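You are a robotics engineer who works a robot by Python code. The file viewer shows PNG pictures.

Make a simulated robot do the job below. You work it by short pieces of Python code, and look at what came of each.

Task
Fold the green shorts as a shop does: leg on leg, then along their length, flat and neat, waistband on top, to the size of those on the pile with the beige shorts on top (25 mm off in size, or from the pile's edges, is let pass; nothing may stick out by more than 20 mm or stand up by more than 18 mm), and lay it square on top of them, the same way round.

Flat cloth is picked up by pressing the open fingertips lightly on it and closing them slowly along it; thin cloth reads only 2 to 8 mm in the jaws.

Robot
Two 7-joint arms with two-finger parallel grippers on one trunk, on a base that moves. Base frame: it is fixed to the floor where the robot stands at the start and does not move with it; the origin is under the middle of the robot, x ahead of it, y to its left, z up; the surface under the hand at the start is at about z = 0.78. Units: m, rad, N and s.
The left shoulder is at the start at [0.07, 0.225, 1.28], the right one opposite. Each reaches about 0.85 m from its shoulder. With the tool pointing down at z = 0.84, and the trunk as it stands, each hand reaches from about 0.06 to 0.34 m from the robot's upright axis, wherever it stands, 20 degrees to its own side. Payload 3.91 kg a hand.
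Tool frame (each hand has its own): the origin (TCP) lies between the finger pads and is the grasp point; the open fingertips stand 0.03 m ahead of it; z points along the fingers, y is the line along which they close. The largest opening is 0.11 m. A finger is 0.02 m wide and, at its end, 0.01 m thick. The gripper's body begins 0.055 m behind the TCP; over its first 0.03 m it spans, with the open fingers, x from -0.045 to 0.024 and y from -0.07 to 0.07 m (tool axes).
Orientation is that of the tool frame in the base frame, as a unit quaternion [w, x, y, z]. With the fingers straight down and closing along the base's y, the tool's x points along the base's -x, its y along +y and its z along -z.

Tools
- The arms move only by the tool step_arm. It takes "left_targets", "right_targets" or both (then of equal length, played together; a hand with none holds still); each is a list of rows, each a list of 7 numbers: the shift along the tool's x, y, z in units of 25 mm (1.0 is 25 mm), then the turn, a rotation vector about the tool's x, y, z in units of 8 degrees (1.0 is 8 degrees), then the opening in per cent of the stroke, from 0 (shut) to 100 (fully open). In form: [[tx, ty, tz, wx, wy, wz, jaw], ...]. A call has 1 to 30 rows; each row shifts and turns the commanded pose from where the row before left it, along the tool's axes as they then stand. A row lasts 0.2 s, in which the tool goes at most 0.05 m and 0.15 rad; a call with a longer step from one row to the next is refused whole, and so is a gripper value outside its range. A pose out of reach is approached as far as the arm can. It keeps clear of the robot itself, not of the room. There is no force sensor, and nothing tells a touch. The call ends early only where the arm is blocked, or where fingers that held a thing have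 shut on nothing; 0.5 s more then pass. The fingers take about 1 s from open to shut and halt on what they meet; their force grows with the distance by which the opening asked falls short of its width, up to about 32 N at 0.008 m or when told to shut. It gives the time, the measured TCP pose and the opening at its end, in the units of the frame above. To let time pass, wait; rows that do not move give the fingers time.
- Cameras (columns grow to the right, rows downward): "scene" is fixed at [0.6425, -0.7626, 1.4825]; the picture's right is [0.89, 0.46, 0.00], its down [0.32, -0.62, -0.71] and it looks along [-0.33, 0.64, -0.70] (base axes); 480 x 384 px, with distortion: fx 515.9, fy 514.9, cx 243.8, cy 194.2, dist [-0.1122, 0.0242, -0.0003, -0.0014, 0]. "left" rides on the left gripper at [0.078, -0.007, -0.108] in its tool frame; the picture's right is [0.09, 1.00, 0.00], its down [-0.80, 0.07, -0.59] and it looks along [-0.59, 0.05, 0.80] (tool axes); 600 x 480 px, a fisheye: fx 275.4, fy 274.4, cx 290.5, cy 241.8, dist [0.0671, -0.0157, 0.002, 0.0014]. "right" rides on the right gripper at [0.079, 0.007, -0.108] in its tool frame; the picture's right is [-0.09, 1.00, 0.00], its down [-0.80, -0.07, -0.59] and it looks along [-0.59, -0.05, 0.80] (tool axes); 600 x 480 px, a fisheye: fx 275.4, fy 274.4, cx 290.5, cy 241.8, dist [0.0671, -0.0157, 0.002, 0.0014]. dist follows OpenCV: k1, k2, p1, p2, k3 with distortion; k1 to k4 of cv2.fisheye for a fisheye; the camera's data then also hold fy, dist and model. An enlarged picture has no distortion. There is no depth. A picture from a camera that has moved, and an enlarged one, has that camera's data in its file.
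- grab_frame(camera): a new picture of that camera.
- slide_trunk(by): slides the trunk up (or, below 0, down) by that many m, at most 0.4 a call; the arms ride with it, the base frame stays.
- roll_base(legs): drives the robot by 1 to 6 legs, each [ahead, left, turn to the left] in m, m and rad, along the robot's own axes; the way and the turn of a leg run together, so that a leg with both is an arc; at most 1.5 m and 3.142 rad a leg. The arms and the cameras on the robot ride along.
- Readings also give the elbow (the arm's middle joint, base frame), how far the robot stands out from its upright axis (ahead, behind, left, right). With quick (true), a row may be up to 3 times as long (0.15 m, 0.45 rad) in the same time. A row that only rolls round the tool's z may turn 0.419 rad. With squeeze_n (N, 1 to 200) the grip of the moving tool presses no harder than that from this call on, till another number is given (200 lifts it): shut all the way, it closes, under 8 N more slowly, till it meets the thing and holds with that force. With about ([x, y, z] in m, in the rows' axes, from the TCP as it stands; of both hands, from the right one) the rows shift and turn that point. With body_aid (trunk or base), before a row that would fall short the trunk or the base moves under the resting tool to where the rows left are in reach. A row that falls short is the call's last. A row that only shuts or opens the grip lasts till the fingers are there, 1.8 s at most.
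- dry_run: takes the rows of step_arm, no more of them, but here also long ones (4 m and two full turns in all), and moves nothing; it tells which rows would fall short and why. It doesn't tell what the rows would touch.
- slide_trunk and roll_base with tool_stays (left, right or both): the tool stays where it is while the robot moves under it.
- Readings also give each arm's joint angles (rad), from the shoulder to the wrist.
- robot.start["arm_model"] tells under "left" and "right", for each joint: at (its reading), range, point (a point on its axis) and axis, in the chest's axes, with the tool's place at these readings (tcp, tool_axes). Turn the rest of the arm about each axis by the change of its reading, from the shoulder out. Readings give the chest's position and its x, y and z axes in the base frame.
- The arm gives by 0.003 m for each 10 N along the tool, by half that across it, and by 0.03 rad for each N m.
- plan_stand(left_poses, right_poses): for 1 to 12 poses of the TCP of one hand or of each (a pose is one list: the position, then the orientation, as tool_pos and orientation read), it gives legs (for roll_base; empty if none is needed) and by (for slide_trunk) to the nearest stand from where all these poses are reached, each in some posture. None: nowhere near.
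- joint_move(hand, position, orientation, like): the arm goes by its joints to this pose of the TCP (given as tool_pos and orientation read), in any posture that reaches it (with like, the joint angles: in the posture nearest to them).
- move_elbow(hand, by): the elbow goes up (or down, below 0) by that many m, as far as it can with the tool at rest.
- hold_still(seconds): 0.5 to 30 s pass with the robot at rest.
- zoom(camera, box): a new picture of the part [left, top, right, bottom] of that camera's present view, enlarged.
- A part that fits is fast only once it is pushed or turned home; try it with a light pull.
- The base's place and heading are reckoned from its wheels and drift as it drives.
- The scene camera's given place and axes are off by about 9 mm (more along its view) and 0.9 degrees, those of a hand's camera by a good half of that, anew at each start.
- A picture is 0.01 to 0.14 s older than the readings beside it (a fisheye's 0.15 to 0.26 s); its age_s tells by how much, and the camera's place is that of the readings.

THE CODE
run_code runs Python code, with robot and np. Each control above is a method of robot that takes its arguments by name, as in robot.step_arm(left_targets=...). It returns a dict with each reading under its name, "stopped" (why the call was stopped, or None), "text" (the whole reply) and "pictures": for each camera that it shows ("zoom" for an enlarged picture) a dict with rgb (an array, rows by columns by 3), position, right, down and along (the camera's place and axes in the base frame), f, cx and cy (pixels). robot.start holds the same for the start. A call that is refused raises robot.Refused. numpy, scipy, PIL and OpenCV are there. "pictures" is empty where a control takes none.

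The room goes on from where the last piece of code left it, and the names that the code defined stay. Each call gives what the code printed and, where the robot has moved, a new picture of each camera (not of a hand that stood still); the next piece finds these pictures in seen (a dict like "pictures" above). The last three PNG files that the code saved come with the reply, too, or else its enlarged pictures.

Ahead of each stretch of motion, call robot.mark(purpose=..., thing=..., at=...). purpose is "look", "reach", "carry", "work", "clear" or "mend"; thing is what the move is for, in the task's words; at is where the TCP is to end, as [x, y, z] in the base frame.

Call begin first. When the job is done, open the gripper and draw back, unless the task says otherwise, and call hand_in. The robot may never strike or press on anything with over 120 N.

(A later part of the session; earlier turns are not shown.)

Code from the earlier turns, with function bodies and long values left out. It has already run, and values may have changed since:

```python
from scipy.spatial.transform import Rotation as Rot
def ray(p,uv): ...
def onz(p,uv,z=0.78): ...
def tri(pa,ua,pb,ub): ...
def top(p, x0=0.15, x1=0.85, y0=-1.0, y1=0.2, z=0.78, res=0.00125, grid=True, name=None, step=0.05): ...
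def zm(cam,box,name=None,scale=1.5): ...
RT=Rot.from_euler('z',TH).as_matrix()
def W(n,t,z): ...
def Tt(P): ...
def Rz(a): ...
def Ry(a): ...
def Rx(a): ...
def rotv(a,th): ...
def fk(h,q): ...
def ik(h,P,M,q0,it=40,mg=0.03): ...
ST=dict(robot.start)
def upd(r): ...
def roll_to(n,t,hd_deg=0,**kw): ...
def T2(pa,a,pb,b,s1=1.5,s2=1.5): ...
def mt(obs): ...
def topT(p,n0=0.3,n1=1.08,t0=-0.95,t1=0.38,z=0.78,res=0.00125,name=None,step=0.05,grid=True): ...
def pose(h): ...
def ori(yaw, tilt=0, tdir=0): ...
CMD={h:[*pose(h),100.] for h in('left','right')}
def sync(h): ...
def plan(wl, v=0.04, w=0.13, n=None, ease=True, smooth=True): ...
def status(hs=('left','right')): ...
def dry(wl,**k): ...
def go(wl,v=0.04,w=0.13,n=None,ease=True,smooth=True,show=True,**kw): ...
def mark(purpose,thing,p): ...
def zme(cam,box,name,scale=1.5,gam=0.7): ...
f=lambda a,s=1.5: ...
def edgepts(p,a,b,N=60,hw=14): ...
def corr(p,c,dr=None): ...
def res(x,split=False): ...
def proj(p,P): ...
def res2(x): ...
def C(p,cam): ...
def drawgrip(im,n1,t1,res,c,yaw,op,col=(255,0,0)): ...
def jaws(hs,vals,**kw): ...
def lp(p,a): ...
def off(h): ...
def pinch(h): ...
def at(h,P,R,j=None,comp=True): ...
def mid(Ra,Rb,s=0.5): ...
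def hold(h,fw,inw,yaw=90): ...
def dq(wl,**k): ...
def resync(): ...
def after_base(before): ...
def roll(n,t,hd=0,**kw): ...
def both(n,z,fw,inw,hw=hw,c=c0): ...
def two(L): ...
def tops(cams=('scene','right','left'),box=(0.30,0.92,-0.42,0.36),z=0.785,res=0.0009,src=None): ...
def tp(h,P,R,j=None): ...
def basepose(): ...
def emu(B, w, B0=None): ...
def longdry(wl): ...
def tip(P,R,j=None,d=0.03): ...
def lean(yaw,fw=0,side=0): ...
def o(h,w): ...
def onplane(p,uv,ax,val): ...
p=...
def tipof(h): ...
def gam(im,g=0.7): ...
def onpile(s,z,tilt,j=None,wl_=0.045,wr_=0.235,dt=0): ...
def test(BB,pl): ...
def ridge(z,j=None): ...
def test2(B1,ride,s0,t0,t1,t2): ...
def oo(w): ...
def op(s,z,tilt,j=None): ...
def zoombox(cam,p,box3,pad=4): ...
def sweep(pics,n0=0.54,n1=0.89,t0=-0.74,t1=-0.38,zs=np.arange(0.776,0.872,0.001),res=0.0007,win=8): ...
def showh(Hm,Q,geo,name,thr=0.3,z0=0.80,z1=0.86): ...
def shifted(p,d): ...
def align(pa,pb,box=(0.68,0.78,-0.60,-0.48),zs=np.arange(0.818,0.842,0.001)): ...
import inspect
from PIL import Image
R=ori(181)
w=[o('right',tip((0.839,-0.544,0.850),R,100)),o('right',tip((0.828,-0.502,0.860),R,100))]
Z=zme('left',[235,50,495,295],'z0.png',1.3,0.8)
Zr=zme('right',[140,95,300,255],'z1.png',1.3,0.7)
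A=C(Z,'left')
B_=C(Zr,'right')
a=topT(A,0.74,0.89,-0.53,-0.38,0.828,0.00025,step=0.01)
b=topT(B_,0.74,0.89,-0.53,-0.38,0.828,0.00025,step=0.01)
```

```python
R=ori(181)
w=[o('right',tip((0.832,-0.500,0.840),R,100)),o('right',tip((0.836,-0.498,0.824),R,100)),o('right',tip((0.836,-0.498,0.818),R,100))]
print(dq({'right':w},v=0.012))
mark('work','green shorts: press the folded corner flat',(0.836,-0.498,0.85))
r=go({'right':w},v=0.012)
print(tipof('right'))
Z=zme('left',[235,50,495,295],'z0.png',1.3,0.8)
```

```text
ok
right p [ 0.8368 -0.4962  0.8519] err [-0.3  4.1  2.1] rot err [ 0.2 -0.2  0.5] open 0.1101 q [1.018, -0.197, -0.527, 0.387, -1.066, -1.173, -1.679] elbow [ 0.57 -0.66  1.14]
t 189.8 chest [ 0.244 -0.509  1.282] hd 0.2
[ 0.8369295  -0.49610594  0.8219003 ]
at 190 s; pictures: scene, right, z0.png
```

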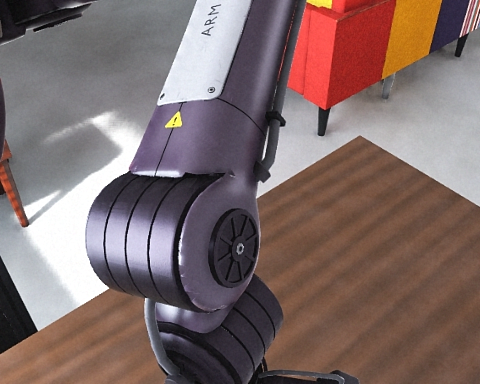

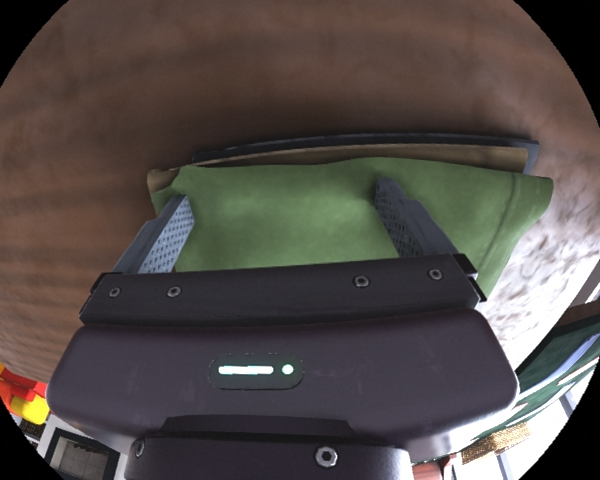

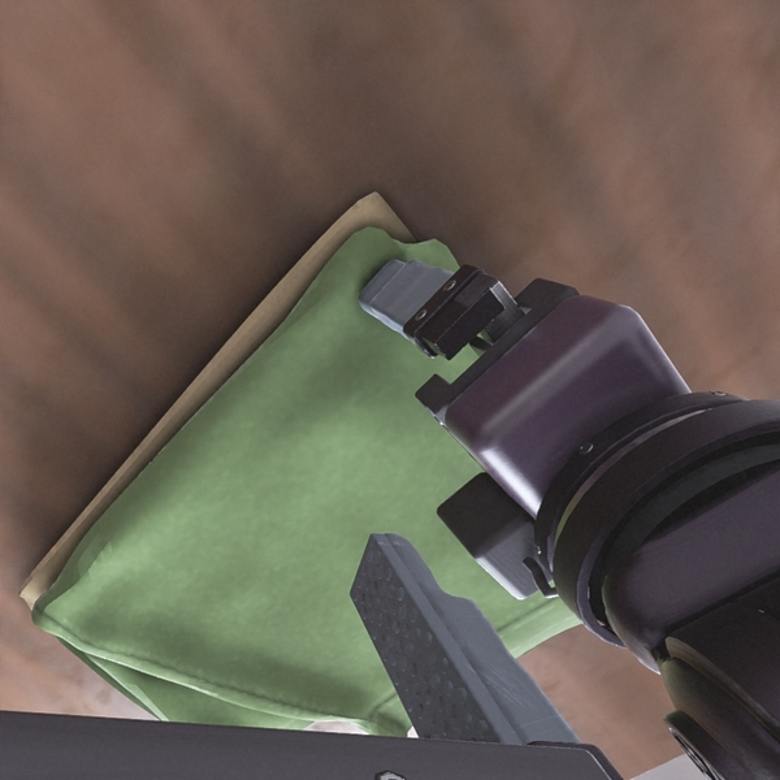

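```python
R=ori(181);R2=ori(190)
w=[o('right',tip((0.834,-0.499,0.855),R,100)),o('right',tip((0.78,-0.54,0.92),ori(184),100)),o('right',tip((0.64,-0.61,0.97),R2,100))]
print(dq({'right':w},v=0.04))
mark('reach','green shorts: near side seam',(0.64,-0.61,1.0))
r=go({'right':w},v=0.04)
print(tipof('right'))
Zl=zme('left',[220,50,500,300],'z0.png',1.3,0.8)
Zr=zme('right',[130,10,430,280],'z1.png',1.3,0.7)
```

```text
right hand would fall short: row 3, 4, 5, 6, 7, 8, 9 (row 3: the arm would meet the robot's body; short by 0.0
right p [ 0.8158 -0.5123  0.9188] err [174.7 100.  -83. ] rot err [-0.  -0.3 -7.7] open 0.1101 q [0.86, -0.288, 0.019, 0.717, -1.501, -1.777, -1.471] elbow [ 0.54 -0.65  1.11]
t 191.9 chest [ 0.246 -0.509  1.282] hd 0.2
[ 0.81589493 -0.51230413  0.8888003 ]
at 192 s; pictures: scene, right, z0.png, z1.png
```

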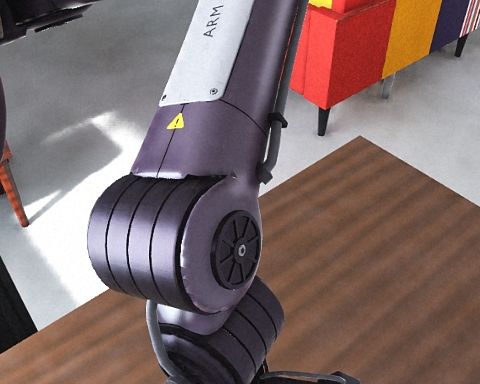

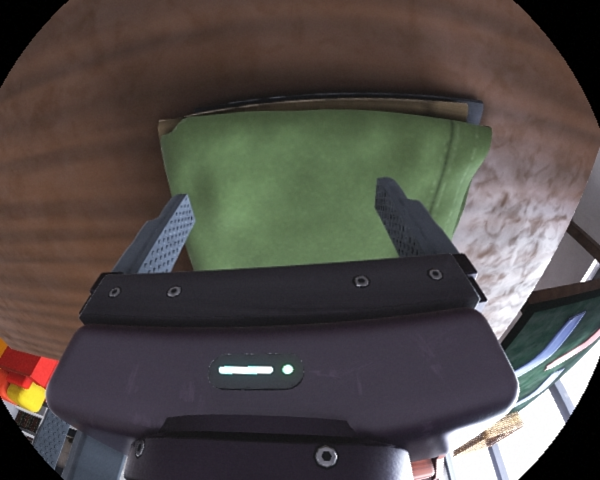

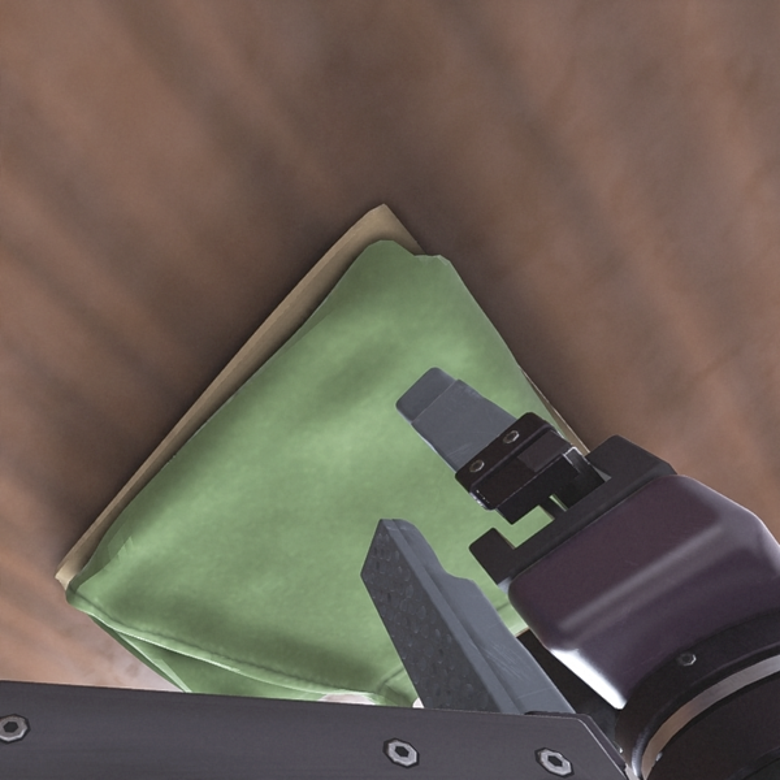

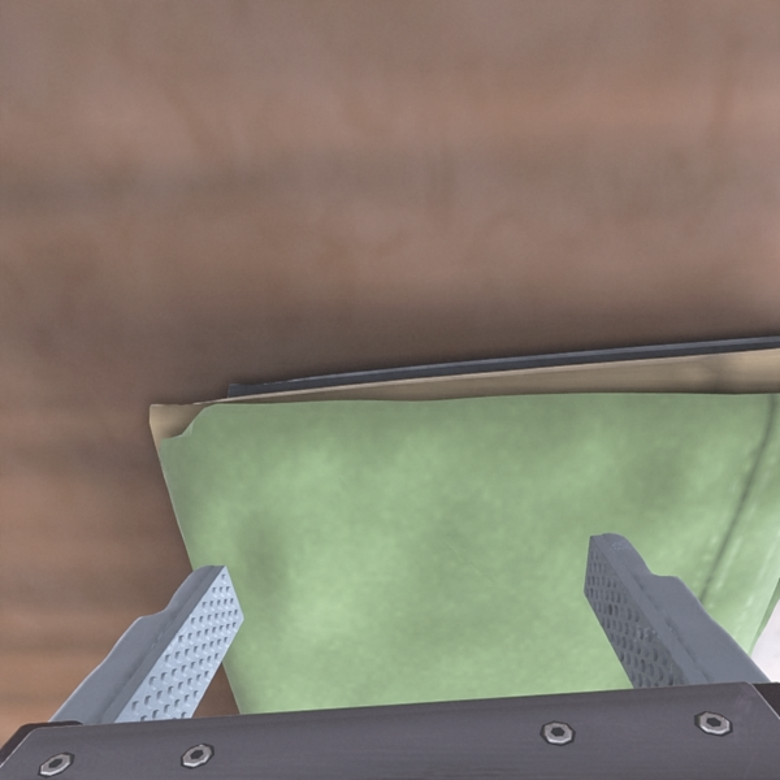

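```python
print(r['text'][:900]); print(r.get('stopped'))
sync('right');print(CMD['right'][0],CMD['left'][0])
R2=ori(190)
wr=[o('right',tip((0.75,-0.57,0.92),ori(184),100)),o('right',tip((0.64,-0.61,0.97),R2,100))]
for L in [None,(0.739,-0.33,1.03),(0.76,-0.30,1.03)]:
    wl={'right':wr}
    if L: wl['left']=[(np.array(L),ori(215),100),(np.array(L),ori(215),100)]
    print(L,dq(wl,v=0.04))
```

```text
time: 191.9
left_tool_pos: [0.546, -0.6298, 1.0093]
left_orientation: [0.001, 0.993, 0.118, -0.004]
left_opening: 0.1098
left_joint angles: [2.011, 0.421, -2.199, 1.698, -1.082, 0.346, 0.272]
left_elbow: [0.462, -0.372, 1.391]
right_tool_pos: [0.5699, -0.7766, 0.9188]
right_orientation: [0.001, 0.986, -0.168, 0.002]
right_opening: 0.1101
right_joint angles: [0.86, -0.288, 0.019, 0.717, -1.501, -1.777, -1.471]
right_elbow: [0.265, -0.802, 1.109]
right hand out of reach, approached as far as the arm can: row 3 (row 3: the arm would meet the robot's body; short by 0.013 m and 0.0 rad)
right joints allow a turn about the tool's z of: [0.0, -1.396]
trunk travel left (down, up): [-0.776, 0.164]
robot x, y, heading: [0.0334, -0.5632, -0.374]
stands out: [0.68, 0.26, 0.41, 0.29]
chest position: [0.0411, -0.5639, 1.2816]
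chest axes: [[0.9316, -0.3635, -0.0049], [0.3635, 0.9316, -0.0007], [0.0049,
None
[ 0.81576515 -0.51227024  0.9188    ] [ 0.73979777 -0.38846911  1.00747958]
None right hand would fall short: row 1, 2, 3, 4, 5, 6, 7 (row 1: the arm would meet the robot's body; short by 0.0
(0.739, -0.33, 1.03) right hand would fall short: row 1, 2, 3, 4, 5, 6, 7 (row 1: the arm would meet the robot's body; short by 0.0
(0.76, -0.3, 1.03) right hand would fall short: row 1, 2, 3, 4, 5, 6, 7 (row 1: the arm would meet the robot's body; short by 0.0
at 192 s; pictures: scene
```

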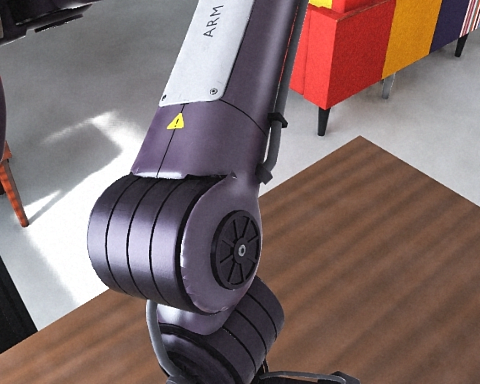

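```python
mark('reach','green shorts: near side seam',(0.64,-0.61,1.0))
r=upd(robot.move_elbow(hand='right',by=0.16));print(r['text'][:700]);status(['right'])
print(dq({'right':wr},v=0.04))
```

```text
time: 192.3
left_tool_pos: [0.546, -0.6297, 1.0093]
left_orientation: [0.001, 0.993, 0.118, -0.004]
left_opening: 0.1098
left_joint angles: [2.011, 0.421, -2.199, 1.698, -1.082, 0.346, 0.272]
left_elbow: [0.462, -0.372, 1.391]
right_tool_pos: [0.5694, -0.7758, 0.9189]
right_orientation: [0.001, 0.986, -0.168, 0.002]
right_opening: 0.1101
right_joint angles: [0.859, -0.291, 0.024, 0.719, -1.503, -1.784, -1.47]
right_elbow: [0.264, -0.801, 1.109]
right hand out of reach, approached as far as the arm can: row 1
trunk travel left (down, up): [-0.776, 0.164]
robot x, y, heading: [0.0334, -0.5632, -0.374]
stands out: [0.68, 0.26, 0.41, 0.29]
chest position: [0.041, -0.5638, 1.2816]
chest axes: [[0
right p [ 0.815  -0.5117  0.9189] err [-0.8  0.6  0.1] rot err [0. 0. 0.] open 0.1101 q [0.859, -0.291, 0.024, 0.719, -1.503, -1.784, -1.47] elbow [ 0.54 -0.65  1.11]
t 192.3 chest [ 0.246 -0.509  1.282] hd 0.2
right hand would fall short: row 1, 2, 3, 4, 5, 6, 7 (row 1: the arm would meet the robot's body; short by 0.0
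at 192 s; pictures: scene
```

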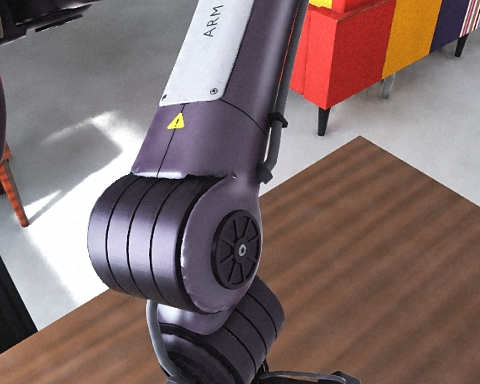

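```python
am=robot.start['arm_model']['right']
print(type(am), am.keys() if isinstance(am,dict) else len(am))
print(str(am)[:1500])
sync('right')
rows,_=plan({'right':wr},v=0.04)
print(robot.dry_run(right_targets=rows['right'])['text'])
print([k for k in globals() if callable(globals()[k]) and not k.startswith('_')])
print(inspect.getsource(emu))
```

```text
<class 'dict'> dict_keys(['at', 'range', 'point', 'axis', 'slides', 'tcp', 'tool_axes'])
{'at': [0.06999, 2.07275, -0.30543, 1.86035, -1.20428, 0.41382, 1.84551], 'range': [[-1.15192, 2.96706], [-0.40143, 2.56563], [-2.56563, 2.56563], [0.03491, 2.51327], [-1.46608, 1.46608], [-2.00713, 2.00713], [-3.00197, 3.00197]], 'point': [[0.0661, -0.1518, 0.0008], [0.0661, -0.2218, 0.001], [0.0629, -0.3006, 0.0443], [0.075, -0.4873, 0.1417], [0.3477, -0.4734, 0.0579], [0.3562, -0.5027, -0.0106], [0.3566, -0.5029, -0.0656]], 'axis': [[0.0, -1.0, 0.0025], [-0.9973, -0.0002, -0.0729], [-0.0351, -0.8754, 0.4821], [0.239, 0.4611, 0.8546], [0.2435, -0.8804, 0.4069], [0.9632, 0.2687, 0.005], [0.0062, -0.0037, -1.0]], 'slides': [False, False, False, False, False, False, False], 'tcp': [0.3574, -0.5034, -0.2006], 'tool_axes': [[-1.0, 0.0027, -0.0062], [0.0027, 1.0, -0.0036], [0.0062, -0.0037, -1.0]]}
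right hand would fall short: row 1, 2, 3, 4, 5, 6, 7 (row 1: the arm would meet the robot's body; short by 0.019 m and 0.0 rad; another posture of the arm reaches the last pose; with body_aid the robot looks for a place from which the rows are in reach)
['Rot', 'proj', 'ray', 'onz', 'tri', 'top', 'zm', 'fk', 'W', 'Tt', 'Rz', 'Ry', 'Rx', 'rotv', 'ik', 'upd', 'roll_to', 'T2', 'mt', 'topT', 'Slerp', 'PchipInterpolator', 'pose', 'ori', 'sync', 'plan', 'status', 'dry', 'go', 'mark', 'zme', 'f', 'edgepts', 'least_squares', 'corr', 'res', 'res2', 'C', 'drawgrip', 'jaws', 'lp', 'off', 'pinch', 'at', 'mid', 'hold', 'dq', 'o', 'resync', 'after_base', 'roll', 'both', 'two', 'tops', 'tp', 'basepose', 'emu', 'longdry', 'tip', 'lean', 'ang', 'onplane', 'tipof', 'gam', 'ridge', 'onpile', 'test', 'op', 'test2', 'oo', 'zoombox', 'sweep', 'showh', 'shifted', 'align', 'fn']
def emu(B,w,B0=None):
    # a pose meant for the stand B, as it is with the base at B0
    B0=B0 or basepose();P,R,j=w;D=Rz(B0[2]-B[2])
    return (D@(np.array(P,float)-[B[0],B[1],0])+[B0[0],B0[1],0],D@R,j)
at 192 s; pictures: scene
```

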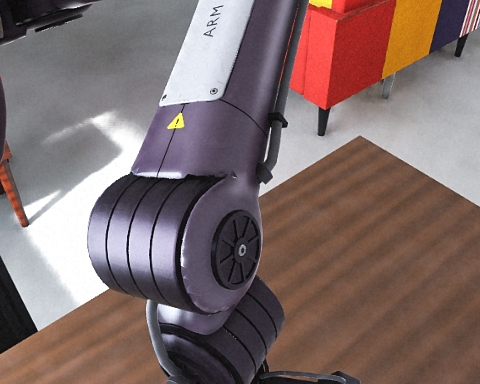

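```python
cp=np.array(ST['chest_position']);ca=np.array(ST['chest_axes']).T  # columns = axes
q0=np.array(ST['right_joint angles'])
p,m,pts,ax=fk('right',q0);print(Tt(cp+ca@p),pose('right')[0]);print((RT.T@ca@m).round(2),pose('right')[1].round(2))
def jpath(q0,q1):
    for s in np.linspace(0,1,11):
        p,m,pts,ax=fk('right',q0+(q1-q0)*s);P=Tt(cp+ca@p);M=RT.T@ca@m
        tips=[P+M@np.array([0,y,0.03]) for y in(-.06,.06)]
        print(round(s,1),P.round(3),'zmin',round(min(t[2] for t in tips),3),'dir',M[:,2].round(2),'wrist',Tt(cp+ca@pts[5]).round(2),'elb',Tt(cp+ca@pts[3]).round(2))
Pt=np.array((0.65,-0.62,1.0));Rt=ori(190)
for like in([1.6,0.2,-2.1,1.5,-1.1,0.3,-0.5],[1.0,0.2,-1.0,1.5,-0.8,-0.8,-1.0],[1.2,0.3,-1.5,1.5,-0.8,-0.3,-0.8]):
    q1,ok=ik('right',ca.T@(W(*Pt)-cp),ca.T@RT@Rt,like);print(q1.round(2),ok);jpath(q0,q1)
```

```text
Traceback (most recent call last):
  File "code118", line 1, in <module>
    cp=np.array(ST['chest_position']);ca=np.array(ST['chest_axes']).T  # columns = axes
                ~~^^^^^^^^^^^^^^^^^^
KeyError: 'chest_position'
at 192 s; pictures: none, as the robot has not moved
```

```python
cp=np.array(ST['chest position']);ca=np.array(ST['chest axes']).T  # columns = axes
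q0=np.array(ST['right_joint angles'])
p,m,pts,ax=fk('right',q0);print(Tt(cp+ca@p),pose('right')[0]);print((RT.T@ca@m).round(2),pose('right')[1].round(2))
def jpath(q0,q1):
    for s in np.linspace(0,1,11):
        p,m,pts,ax=fk('right',q0+(q1-q0)*s);P=Tt(cp+ca@p);M=RT.T@ca@m
        tips=[P+M@np.array([0,y,0.03]) for y in(-.06,.06)]
        print(round(s,1),P.round(3),'zmin',round(min(t[2] for t in tips),3),'dir',M[:,2].round(2),'wrist',Tt(cp+ca@pts[5]).round(2),'elb',Tt(cp+ca@pts[3]).round(2))
Pt=np.array((0.65,-0.62,1.0));Rt=ori(190)
for like in([1.6,0.2,-2.1,1.5,-1.1,0.3,-0.5],[1.0,0.2,-1.0,1.5,-0.8,-0.8,-1.0],[1.2,0.3,-1.5,1.5,-0.8,-0.3,-0.8]):
    q1,ok=ik('right',ca.T@(W(*Pt)-cp),ca.T@RT@Rt,like);print(q1.round(2),ok);jpath(q0,q1)
```

```text
[ 0.81259686 -0.51024396  0.92106817] [ 0.81500576 -0.51171048  0.9189    ]
[[ 1.    0.04  0.01]
 [ 0.04 -1.   -0.01]
 [ 0.01  0.01 -1.  ]] [[ 1.    0.04  0.  ]
 [ 0.04 -1.   -0.  ]
 [ 0.    0.   -1.  ]]
[ 1.91  0.57 -2.02  2.02 -1.21  0.14 -0.33] True
0.0 [ 0.813 -0.51   0.921] zmin 0.891 dir [ 0.01 -0.01 -1.  ] wrist [ 0.81 -0.51  1.11] elb [ 0.54 -0.64  1.11]
0.1 [ 0.869 -0.511  0.998] zmin 0.968 dir [ 0.25  0.01 -0.97] wrist [ 0.82 -0.51  1.18] elb [ 0.56 -0.67  1.13]
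0.2 [ 0.899 -0.498  1.072] zmin 1.041 dir [ 0.46  0.05 -0.89] wrist [ 0.81 -0.51  1.24] elb [ 0.58 -0.69  1.15]
0.3 [ 0.906 -0.477  1.132] zmin 1.101 dir [ 0.59  0.12 -0.8 ] wrist [ 0.79 -0.5   1.28] elb [ 0.6  -0.71  1.18]
0.4 [ 0.894 -0.453  1.167] zmin 1.137 dir [ 0.66  0.19 -0.73] wrist [ 0.77 -0.49  1.3 ] elb [ 0.6  -0.73  1.21]
0.5 [ 0.87  -0.437  1.174] zmin 1.145 dir [ 0.67  0.25 -0.7 ] wrist [ 0.74 -0.48  1.31] elb [ 0.61 -0.75  1.24]
0.6 [ 0.838 -0.436  1.155] zmin 1.127 dir [ 0.62  0.28 -0.73] wrist [ 0.72 -0.49  1.29] elb [ 0.61 -0.78  1.26]
0.7 [ 0.803 -0.456  1.118] zmin 1.089 dir [ 0.53  0.26 -0.81] wrist [ 0.7  -0.51  1.27] elb [ 0.6  -0.8   1.29]
0.8 [ 0.762 -0.497  1.073] zmin 1.043 dir [ 0.4   0.19 -0.9 ] wrist [ 0.69 -0.53  1.24] elb [ 0.6  -0.83  1.32]
0.9 [ 0.712 -0.555  1.031] zmin 1.0 dir [ 0.22  0.1  -0.97] wrist [ 0.67 -0.57  1.22] elb [ 0.58 -0.85  1.34]
1.0 [ 0.65 -0.62  1.  ] zmin 0.97 dir [ 0.  0. -1.] wrist [ 0.65 -0.62  1.19] elb [ 0.56 -0.88  1.36]
[ 1.67  0.63 -1.74  1.99 -1.43  0.02 -0.39] True
0.0 [ 0.813 -0.51   0.921] zmin 0.891 dir [ 0.01 -0.01 -1.  ] wrist [ 0.81 -0.51  1.11] elb [ 0.54 -0.64  1.11]
0.1 [ 0.863 -0.52   0.984] zmin 0.954 dir [ 0.23  0.01 -0.97] wrist [ 0.82 -0.52  1.17] elb [ 0.56 -0.67  1.12]
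0.2 [ 0.893 -0.518  1.046] zmin 1.015 dir [ 0.4   0.05 -0.91] wrist [ 0.82 -0.53  1.22] elb [ 0.58 -0.69  1.14]
0.3 [ 0.902 -0.507  1.097] zmin 1.065 dir [ 0.53  0.1  -0.84] wrist [ 0.8  -0.53  1.26] elb [ 0.59 -0.72  1.16]
0.4 [ 0.895 -0.493  1.13 ] zmin 1.098 dir [ 0.6   0.15 -0.79] wrist [ 0.78 -0.52  1.28] elb [ 0.6  -0.74  1.18]
0.5 [ 0.874 -0.483  1.14 ] zmin 1.109 dir [ 0.61  0.2  -0.77] wrist [ 0.76 -0.52  1.29] elb [ 0.6  -0.77  1.2 ]
0.6 [ 0.844 -0.482  1.129] zmin 1.099 dir [ 0.57  0.23 -0.79] wrist [ 0.74 -0.52  1.28] elb [ 0.6  -0.79  1.23]
0.7 [ 0.808 -0.495  1.102] zmin 1.071 dir [ 0.48  0.22 -0.85] wrist [ 0.72 -0.54  1.26] elb [ 0.6  -0.82  1.25]
0.8 [ 0.764 -0.525  1.066] zmin 1.034 dir [ 0.36  0.17 -0.92] wrist [ 0.7  -0.56  1.24] elb [ 0.59 -0.84  1.27]
0.9 [ 0.712 -0.568  1.029] zmin 0.998 dir [ 0.2   0.09 -0.98] wrist [ 0.67 -0.59  1.21] elb [ 0.58 -0.87  1.29]
1.0 [ 0.65 -0.62  1.  ] zmin 0.97 dir [ 0.  0. -1.] wrist [ 0.65 -0.62  1.19] elb [ 0.57 -0.89  1.3 ]
[ 1.66  0.63 -1.74  1.99 -1.44  0.02 -0.39] True
0.0 [ 0.813 -0.51   0.921] zmin 0.891 dir [ 0.01 -0.01 -1.  ] wrist [ 0.81 -0.51  1.11] elb [ 0.54 -0.64  1.11]
0.1 [ 0.863 -0.52   0.984] zmin 0.954 dir [ 0.23  0.01 -0.97] wrist [ 0.82 -0.52  1.17] elb [ 0.56 -0.67  1.12]
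0.2 [ 0.893 -0.518  1.046] zmin 1.014 dir [ 0.4   0.05 -0.91] wrist [ 0.82 -0.53  1.22] elb [ 0.58 -0.69  1.14]
0.3 [ 0.902 -0.508  1.097] zmin 1.065 dir [ 0.53  0.1  -0.84] wrist [ 0.8  -0.53  1.26] elb [ 0.59 -0.72  1.16]
0.4 [ 0.895 -0.494  1.129] zmin 1.098 dir [ 0.6   0.15 -0.79] wrist [ 0.78 -0.52  1.28] elb [ 0.6  -0.74  1.18]
0.5 [ 0.874 -0.483  1.14 ] zmin 1.109 dir [ 0.61  0.2  -0.77] wrist [ 0.76 -0.52  1.29] elb [ 0.6  -0.77  1.2 ]
0.6 [ 0.844 -0.482  1.129] zmin 1.099 dir [ 0.57  0.23 -0.79] wrist [ 0.74 -0.53  1.28] elb [ 0.6  -0.79  1.23]
0.7 [ 0.808 -0.496  1.102] zmin 1.071 dir [ 0.48  0.22 -0.85] wrist [ 0.72 -0.54  1.26] elb [ 0.6  -0.82  1.25]
0.8 [ 0.764 -0.525  1.066] zmin 1.034 dir [ 0.36  0.17 -0.92] wrist [ 0.7  -0.56  1.24] elb [ 0.59 -0.84  1.27]
0.9 [ 0.712 -0.569  1.029] zmin 0.998 dir [ 0.2   0.09 -0.98] wrist [ 0.67 -0.59  1.21] elb [ 0.58 -0.87  1.29]
1.0 [ 0.65 -0.62  1.  ] zmin 0.97 dir [ 0.  0. -1.] wrist [ 0.65 -0.62  1.19] elb [ 0.57 -0.89  1.3 ]
at 192 s; pictures: none, as the robot has not moved
```

```python
for tilt,td in [(15,0),(25,0),(35,0),(25,30),(25,-30),(25,60),(25,-60),(25,90),(25,-90)]:
    for mid_ in [(0.80,-0.54,0.95),(0.78,-0.60,0.95)]:
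        w=[(np.array(mid_),ori(184,tilt,td),100),(np.array((0.72,-0.62,0.98)),ori(188,tilt,td),100),(np.array((0.65,-0.62,1.0)),ori(190),100)]
        print(tilt,td,mid_,dq({'right':w},v=0.03,w=0.08))
```

```text
15 0 (0.8, -0.54, 0.95) right hand would fall short: row 1, 2, 3, 4, 5, 6, 7, 8, 9, 10, 11, 12 (row 1: the arm would meet the robot's 
15 0 (0.78, -0.6, 0.95) right hand would fall short: row 1, 2, 3, 4, 5, 6, 7, 8, 9, 10 (row 1: the arm would meet the robot's body; sh
25 0 (0.8, -0.54, 0.95) right hand would fall short: row 2, 3, 4, 5, 6, 7, 8, 9, 10, 11, 12, 13, 14, 15, 16 (row 2: the arm would meet
25 0 (0.78, -0.6, 0.95) right hand would fall short: row 1, 2, 3, 4, 5, 6, 7, 8, 9, 10, 11, 12, 13, 14 (row 1: the arm would meet the 
35 0 (0.8, -0.54, 0.95) right hand would fall short: row 2, 3, 4, 5, 6, 7, 8, 9, 10, 11, 12, 13, 14, 15, 16, 17, 18, 19, 20 (row 2: th
35 0 (0.78, -0.6, 0.95) right hand would fall short: row 1, 2, 3, 4, 5, 6, 7, 8, 9, 10, 11, 12, 13, 14, 15, 16, 17, 18 (row 1: the arm
25 30 (0.8, -0.54, 0.95) right hand would fall short: row 2, 3, 4, 5, 6, 7, 8, 9, 10, 11, 12, 13, 14, 15, 16 (row 2: the arm would meet
25 30 (0.78, -0.6, 0.95) right hand would fall short: row 1, 2, 3, 4, 5, 6, 7, 8, 9, 10, 11, 12, 13, 14 (row 1: the arm would meet the 
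25 -30 (0.8, -0.54, 0.95) right hand would fall short: row 2, 3, 4, 5, 6, 7, 8, 9, 10, 11, 12, 13, 14, 15, 16 (row 2: the arm would meet
25 -30 (0.78, -0.6, 0.95) right hand would fall short: row 1, 2, 3, 4, 5, 6, 7, 8, 9, 10, 11, 12, 13, 14 (row 1: the arm would meet the 
25 60 (0.8, -0.54, 0.95) right hand would fall short: row 2, 3, 4, 5, 6, 7, 8, 9, 10, 11, 12, 13, 14, 15, 16 (row 2: the arm would meet
25 60 (0.78, -0.6, 0.95) right hand would fall short: row 1, 2, 3, 4, 5, 6, 7, 8, 9, 10, 11, 12, 13, 14 (row 1: the arm would meet the 
25 -60 (0.8, -0.54, 0.95) right hand would fall short: row 2, 3, 4, 5, 6, 7, 8, 9, 10, 11, 12, 13, 14, 15, 16 (row 2: the arm would meet
25 -60 (0.78, -0.6, 0.95) right hand would fall short: row 1, 2, 3, 4, 5, 6, 7, 8, 9, 10, 11, 12, 13, 14 (row 1: the arm would meet the 
25 90 (0.8, -0.54, 0.95) right hand would fall short: row 2, 3, 4, 5, 6, 7, 8, 9, 10, 11, 12, 13, 14, 15, 16 (row 2: the arm would meet
25 90 (0.78, -0.6, 0.95) right hand would fall short: row 1, 2, 3, 4, 5, 6, 7, 8, 9, 10, 11, 12, 13, 14 (row 1: the arm would meet the 
25 -90 (0.8, -0.54, 0.95) right hand would fall short: row 2, 3, 4, 5, 6, 7, 8, 9, 10, 11, 12, 13, 14, 15, 16 (row 2: the arm would meet
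25 -90 (0.78, -0.6, 0.95) right hand would fall short: row 1, 2, 3, 4, 5, 6, 7, 8, 9, 10, 11, 12, 13, 14 (row 1: the arm would meet the
at 192 s; pictures: scene
```

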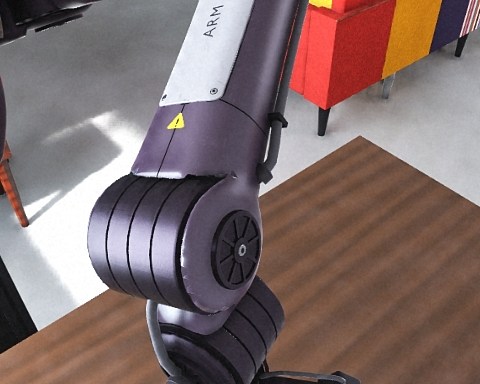

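```python
for m1,m2 in [((0.82,-0.60,0.92),(0.78,-0.68,0.96)),((0.825,-0.58,0.925),(0.76,-0.64,0.96)),((0.83,-0.62,0.94),(0.76,-0.66,0.98)),((0.84,-0.56,0.95),(0.76,-0.64,0.98)),((0.81,-0.70,0.92),(0.72,-0.70,0.96)),((0.85,-0.60,0.99),(0.76,-0.64,1.0))]:
  for yaw in (184,150):
    w=[(np.array(m1),ori(yaw),100),(np.array(m2),ori(yaw),100),(np.array((0.65,-0.62,1.0)),ori(190),100)]
    print(m1,m2,yaw,dq({'right':w},v=0.03,w=0.12))
```

```text
(0.82, -0.6, 0.92) (0.78, -0.68, 0.96) 184 right hand would fall short: row 1, 2, 3, 4, 5, 6, 7, 8, 9, 10, 11, 12, 13 (row 1: the arm would meet the robo
(0.82, -0.6, 0.92) (0.78, -0.68, 0.96) 150 right hand would fall short: row 2, 3, 7, 8, 9, 10, 11, 12, 13, 14, 15 (row 2: the arm would meet the robot's 
(0.825, -0.58, 0.925) (0.76, -0.64, 0.96) 184 right hand would fall short: row 3, 4, 5, 6, 7, 8, 9, 10, 11 (row 3: the arm would meet the robot's body; shor
(0.825, -0.58, 0.925) (0.76, -0.64, 0.96) 150 right hand would fall short: row 4, 5, 6, 7, 8, 9, 10, 11, 12, 13, 14, 15 (row 4: the arm would meet the robot
(0.83, -0.62, 0.94) (0.76, -0.66, 0.98) 184 right hand would fall short: row 3, 4, 5, 6, 7, 8, 9, 10, 11, 12 (row 3: the arm would meet the robot's body; 
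(0.83, -0.62, 0.94) (0.76, -0.66, 0.98) 150 right hand would fall short: row 4, 5, 6, 7, 8, 9, 10, 11, 12, 13, 14, 15 (row 4: the arm would meet the robot
(0.84, -0.56, 0.95) (0.76, -0.64, 0.98) 184 right hand would fall short: row 3, 4, 5, 6, 7, 8, 9, 10, 11 (row 3: the arm would meet the robot's body; shor
(0.84, -0.56, 0.95) (0.76, -0.64, 0.98) 150 right hand would fall short: row 5, 6, 7, 8, 9, 10, 11, 12, 13, 14, 15, 16 (row 5: the arm would meet the robo
(0.81, -0.7, 0.92) (0.72, -0.7, 0.96) 184 right hand would fall short: row 1, 2, 3, 4, 5, 6, 7, 8, 9, 10, 11, 12, 13, 14, 15 (row 1: the arm would meet 
(0.81, -0.7, 0.92) (0.72, -0.7, 0.96) 150 right hand would fall short: row 1, 2, 3, 4, 8, 9, 10, 11, 12, 13, 14, 15, 16 (row 1: the arm would meet the r
(0.85, -0.6, 0.99) (0.76, -0.64, 1.0) 184 right hand would fall short: row 3, 4, 5, 6, 7, 8, 9, 10, 11, 12 (row 3: the arm would meet the robot's body; 
(0.85, -0.6, 0.99) (0.76, -0.64, 1.0) 150 right hand would fall short: row 3, 4, 5, 6, 7, 8, 9, 10, 11, 12, 13, 14, 15 (row 3: the arm would meet the ro
at 192 s; pictures: scene
```

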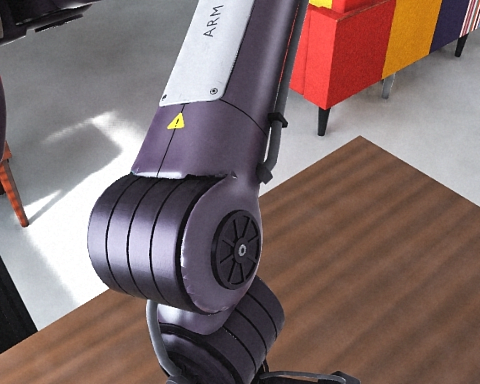

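```python
wl=[(np.array((0.745,-0.30,1.01)),ori(200),100)]
print(dq({'left':wl},v=0.04))
mark('mend','right arm posture, on the way to the green shorts\' near seam',(0.65,-0.64,1.0))
go({'left':wl},v=0.04)
Pt=np.array((0.65,-0.64,1.0));Rt=ori(190)
q1,ok=ik('right',ca.T@(W(*Pt)-cp),ca.T@RT@Rt,[1.85,0.6,-1.95,2.0,-1.25,0.1,-0.33]);print(q1.round(2),ok)
qq=Rot.from_matrix(RT@Rt).as_quat()
try:
    r=upd(robot.joint_move(hand='right',position=[float(x) for x in W(*Pt)],orientation=[float(qq[3]),float(qq[0]),float(qq[1]),float(qq[2])],like=[float(x) for x in q1]))
    print(r['text'][:600])
except robot.Refused as e: print('refused',e)
sync('right');status()
```

```text
ok
left p [ 0.7442 -0.2961  1.0113] err [-0.8  3.9  1.3] rot err [-0.5  0.3  0.3] open 0.1098 q [2.019, 0.651, -2.218, 1.716, -1.157, 0.3, -0.208] elbow [ 0.54 -0.11  1.38]
t 194.3 chest [ 0.246 -0.509  1.282] hd 0.2
[ 1.86  0.66 -1.97  2.03 -1.27  0.11 -0.39] True
time: 199.3
left_tool_pos: [0.5824, -0.5499, 1.0117]
left_orientation: [0.002, 1.0, -0.011, -0.004]
left_opening: 0.1098
left_joint angles: [2.019, 0.651, -2.218, 1.716, -1.157, 0.302, -0.209]
left_elbow: [0.457, -0.304, 1.378]
right_tool_pos: [0.3694, -0.8345, 0.9995]
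right_orientation: [0.001, 0.995, -0.101, 0.001]
right_opening: 0.1101
right_joint angles: [1.958, 0.611, -2.077, 2.051, -1.183, 0.15, -0.351]
right_elbow: [0.185, -1.032, 1.369]
trunk travel left (down, up): [-0.776, 0.164]
robot x, y, heading: [0.0335, -0.5632, -0.374]
stands out: [0.6, 0.26, 0.48, 0.46]
chest position: [0.040
left p [ 0.7439 -0.2969  1.0117] err [-1.1  3.1  1.7] rot err [-0.4  0.3  0.3] open 0.1098 q [2.019, 0.651, -2.218, 1.716, -1.157, 0.302, -0.209] elbow [ 0.54 -0.11  1.38]
right p [ 0.6507 -0.6399  0.9995] err [0. 0. 0.] rot err [0. 0. 0.] open 0.1101 q [1.958, 0.611, -2.077, 2.051, -1.183, 0.15, -0.351] elbow [ 0.55 -0.89  1.37]
t 199.3 chest [ 0.245 -0.51   1.281] hd 0.2
at 199 s; pictures: scene, right, left
```

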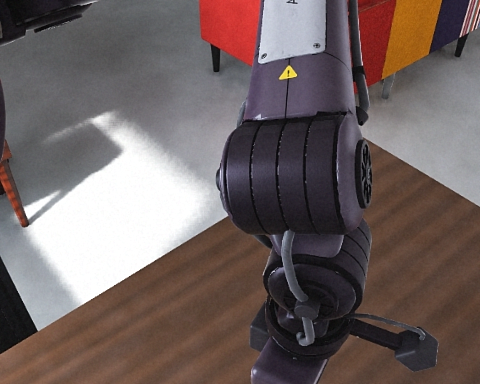

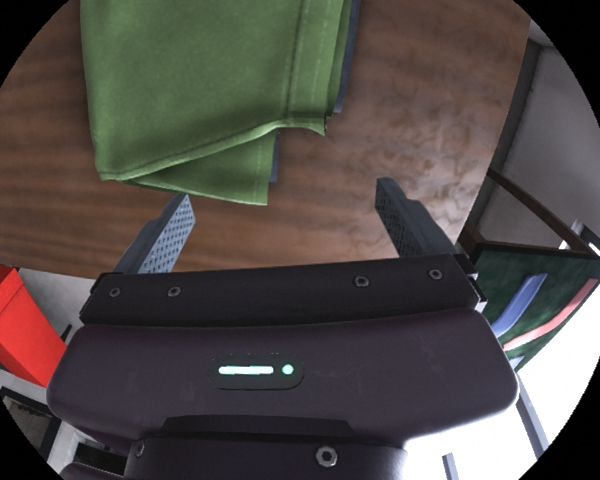

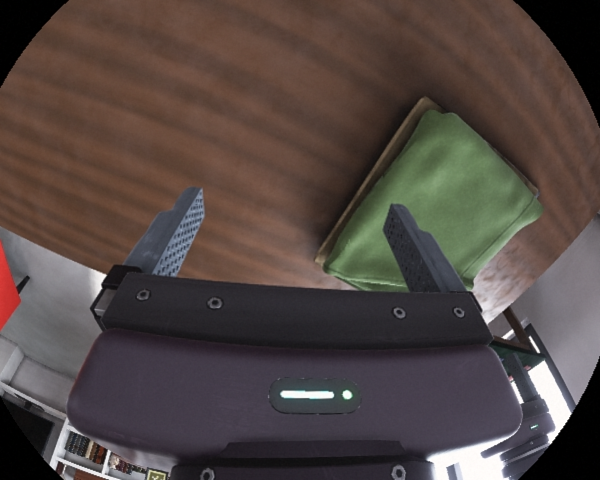

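```python
Zl=zme('left',[305,80,555,320],'z0.png',1.3,0.8)
Zr=zme('right',[70,0,370,230],'z1.png',1.3,0.7)
A=C(Zl,'left');B_=align(A,C(Zr,'right'),box=(0.68,0.78,-0.52,-0.44))
Hm,Q,geo=sweep([A,B_],zs=np.arange(0.80,0.868,0.001));showh(Hm,Q,geo,'a.png',0.25)
```

```text
offset -0.0036 [0.1  0.1  0.14 0.21 0.26 0.25 0.19 0.13 0.11 0.11 0.11 0.1  0.1  0.1  0.11 0.11 0.11]
at 199 s; pictures: z0.png, z1.png, a.png
```

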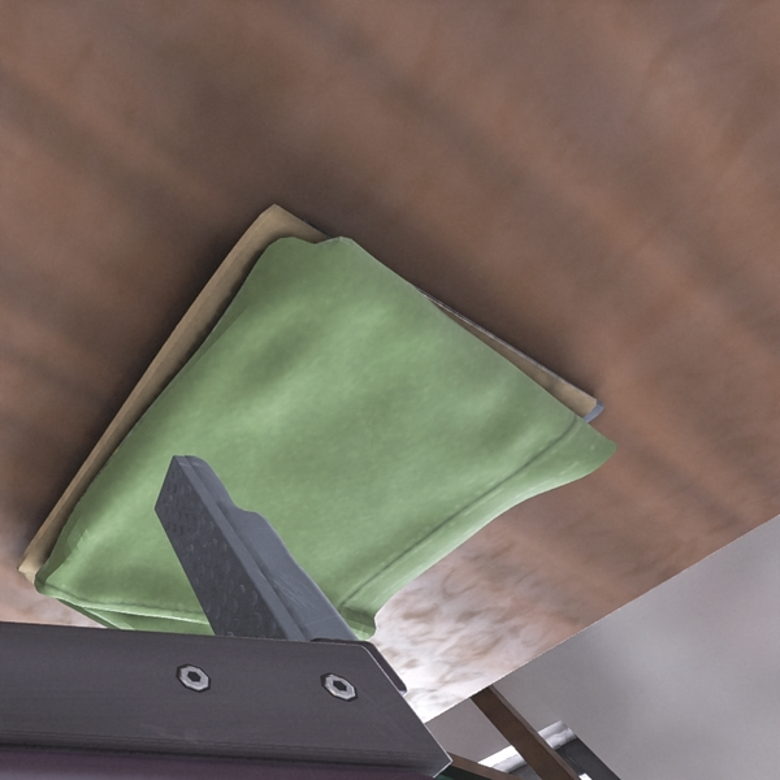

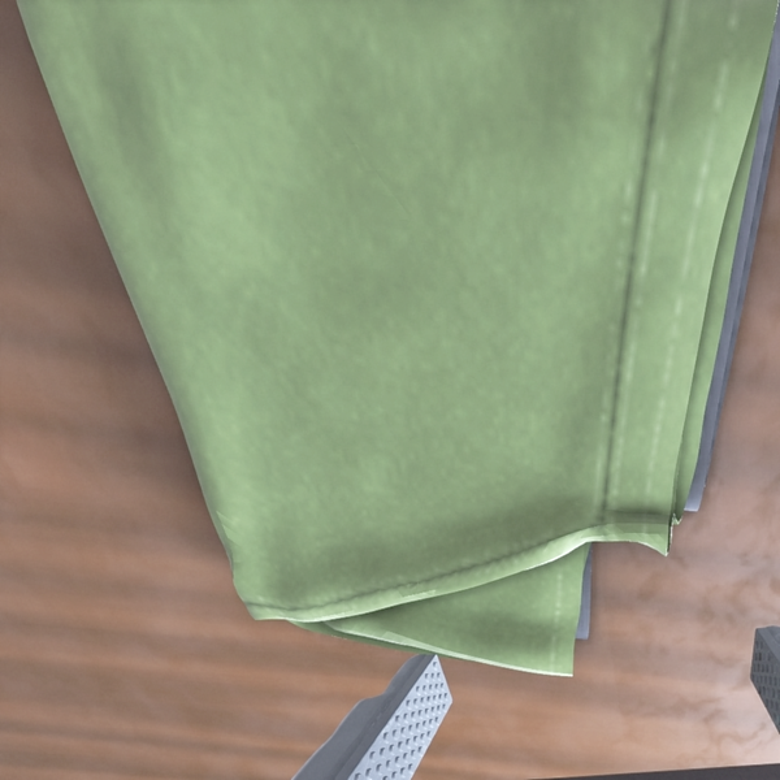

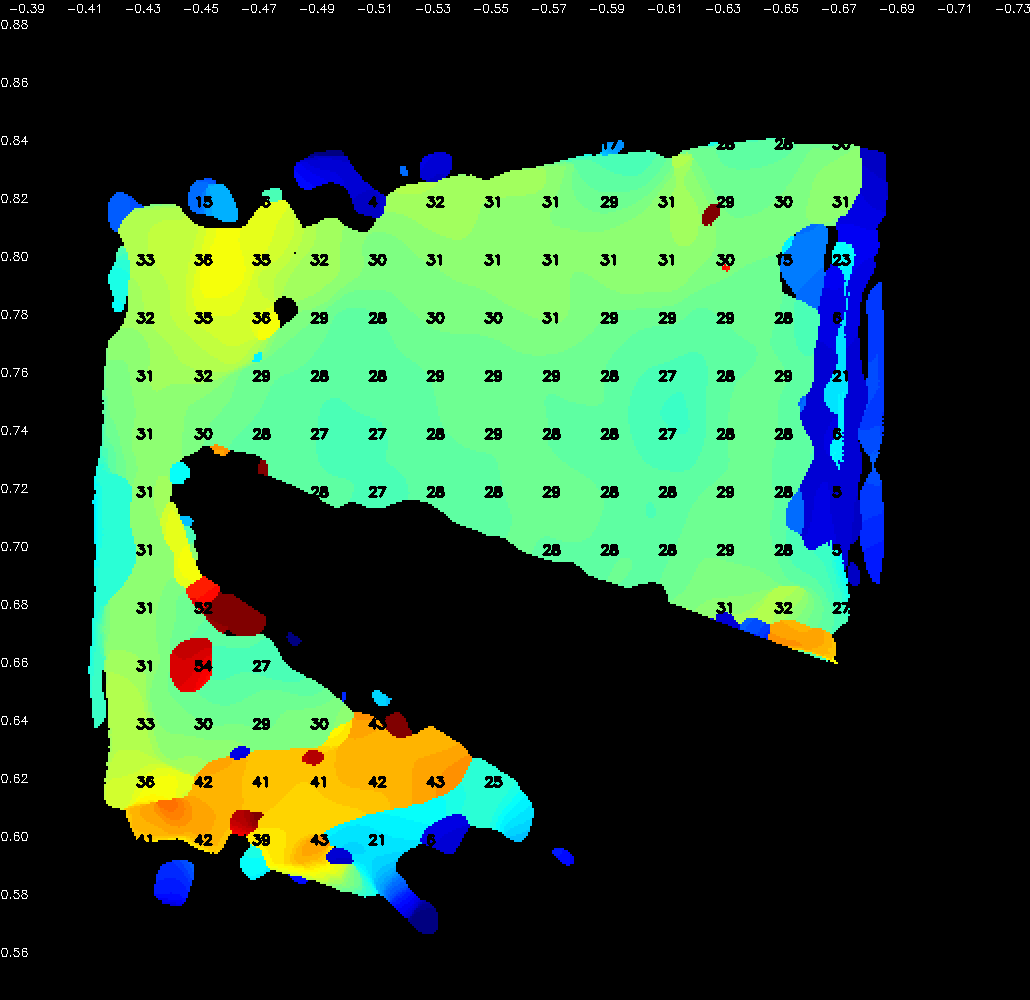

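```python
Zr2=zme('right',[80,90,350,220],'z1.png',1.8,0.7)
Br=C(Zr2,'right')
a=topT(Br,0.54,0.72,-0.72,-0.39,0.838,0.0003,step=0.01)
Image.fromarray(gam(a,0.7) if False else (255*(a/255.)**0.7).astype(np.uint8)).save('a.png')
print(Tt(Br['position']))
```

```text
[ 0.72460971 -0.63527455  1.11029675]
at 199 s; pictures: z1.png, a.png
```

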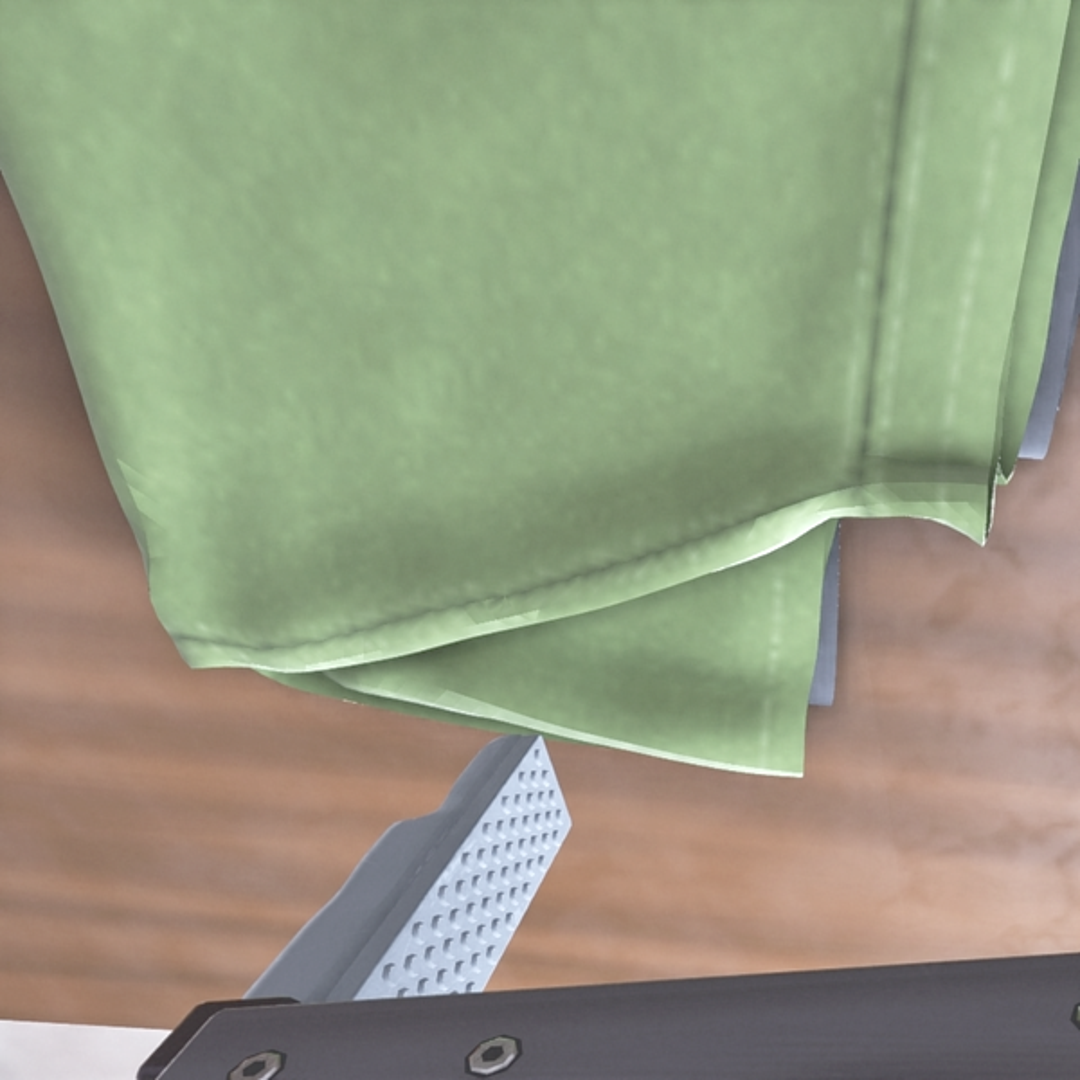

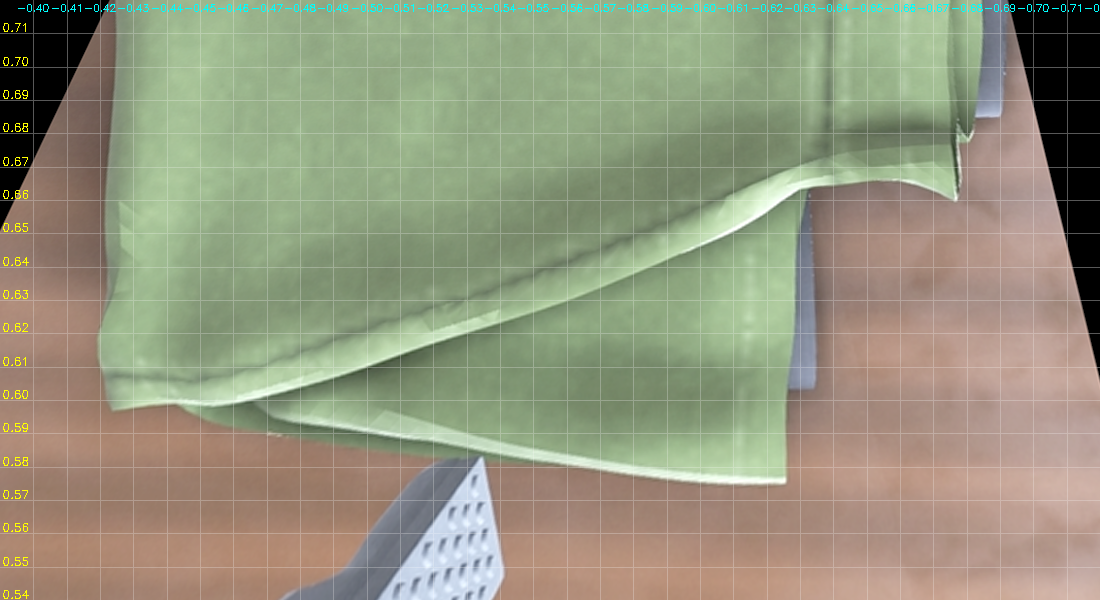

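```python
R=ori(198)
wr=[o('right',tip((0.660,-0.598,0.865),R,100)),o('right',tip((0.656,-0.599,0.838),R,100))]
wl=[(np.array((0.68,-0.32,1.005)),ori(180),100),(np.array((0.66,-0.33,1.0)),ori(175),100)]
w2=[o('right',tip((0.646,-0.602,0.824),R,100)),o('right',tip((0.645,-0.602,0.817),R,100))]
t1=dq({'right':wr+w2,'left':wl+[None,None]},v=0.03);print(t1)
if t1=='ok':
    mark('work','green shorts: press the side seam flat',(0.645,-0.602,0.85))
    go({'right':wr,'left':wl},v=0.03,show=False)
    r=go({'right':w2},v=0.008);print(tipof('right'))
    Z=zme('left',[300,60,560,290],'z0.png',1.3,0.8)
```

```text
Traceback (most recent call last):
  File "code125", line 5, in <module>
    t1=dq({'right':wr+w2,'left':wl+[None,None]},v=0.03);print(t1)
  File "code38", line 7, in dq
    rows,_=plan(wl,**k);r=robot.dry_run(**{h+'_targets':x[:30] for h,x in rows.items()})
           ~~~~^^^^^^^^
  File "code12", line 17, in plan
    for p,R,j in ws: L.append((L[-1][0] if p is None else np.array(p,float),L[-1][1] if R is None else R,L[-1][2] if j is None else float(j)))
        ^^^^^
TypeError: cannot unpack non-iterable NoneType object
at 199 s; pictures: none, as the robot has not moved
```

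```python
K=(None,None,None)
t1=dq({'right':wr+w2,'left':wl+[K,K]},v=0.03);print(t1)
if t1=='ok':
    mark('work','green shorts: press the side seam flat',(0.645,-0.602,0.85))
    go({'right':wr,'left':wl},v=0.03,show=False)
    r=go({'right':w2},v=0.008);print(tipof('right'))
    Z=zme('left',[300,60,560,290],'z0.png',1.3,0.8)
```

```text
ok
right p [ 0.6453 -0.6039  0.8507] err [-0.8  0.4  1.9] rot err [0.3 0.1 0. ] open 0.1098 q [1.583, 0.414, -2.166, 1.787, -0.984, -0.11, -0.543] elbow [ 0.59 -0.84  1.27]
t 202.9 chest [ 0.245 -0.51   1.282] hd 0.2
[ 0.64524708 -0.60368152  0.82070054]
at 203 s; pictures: scene, right, left, z0.png
```

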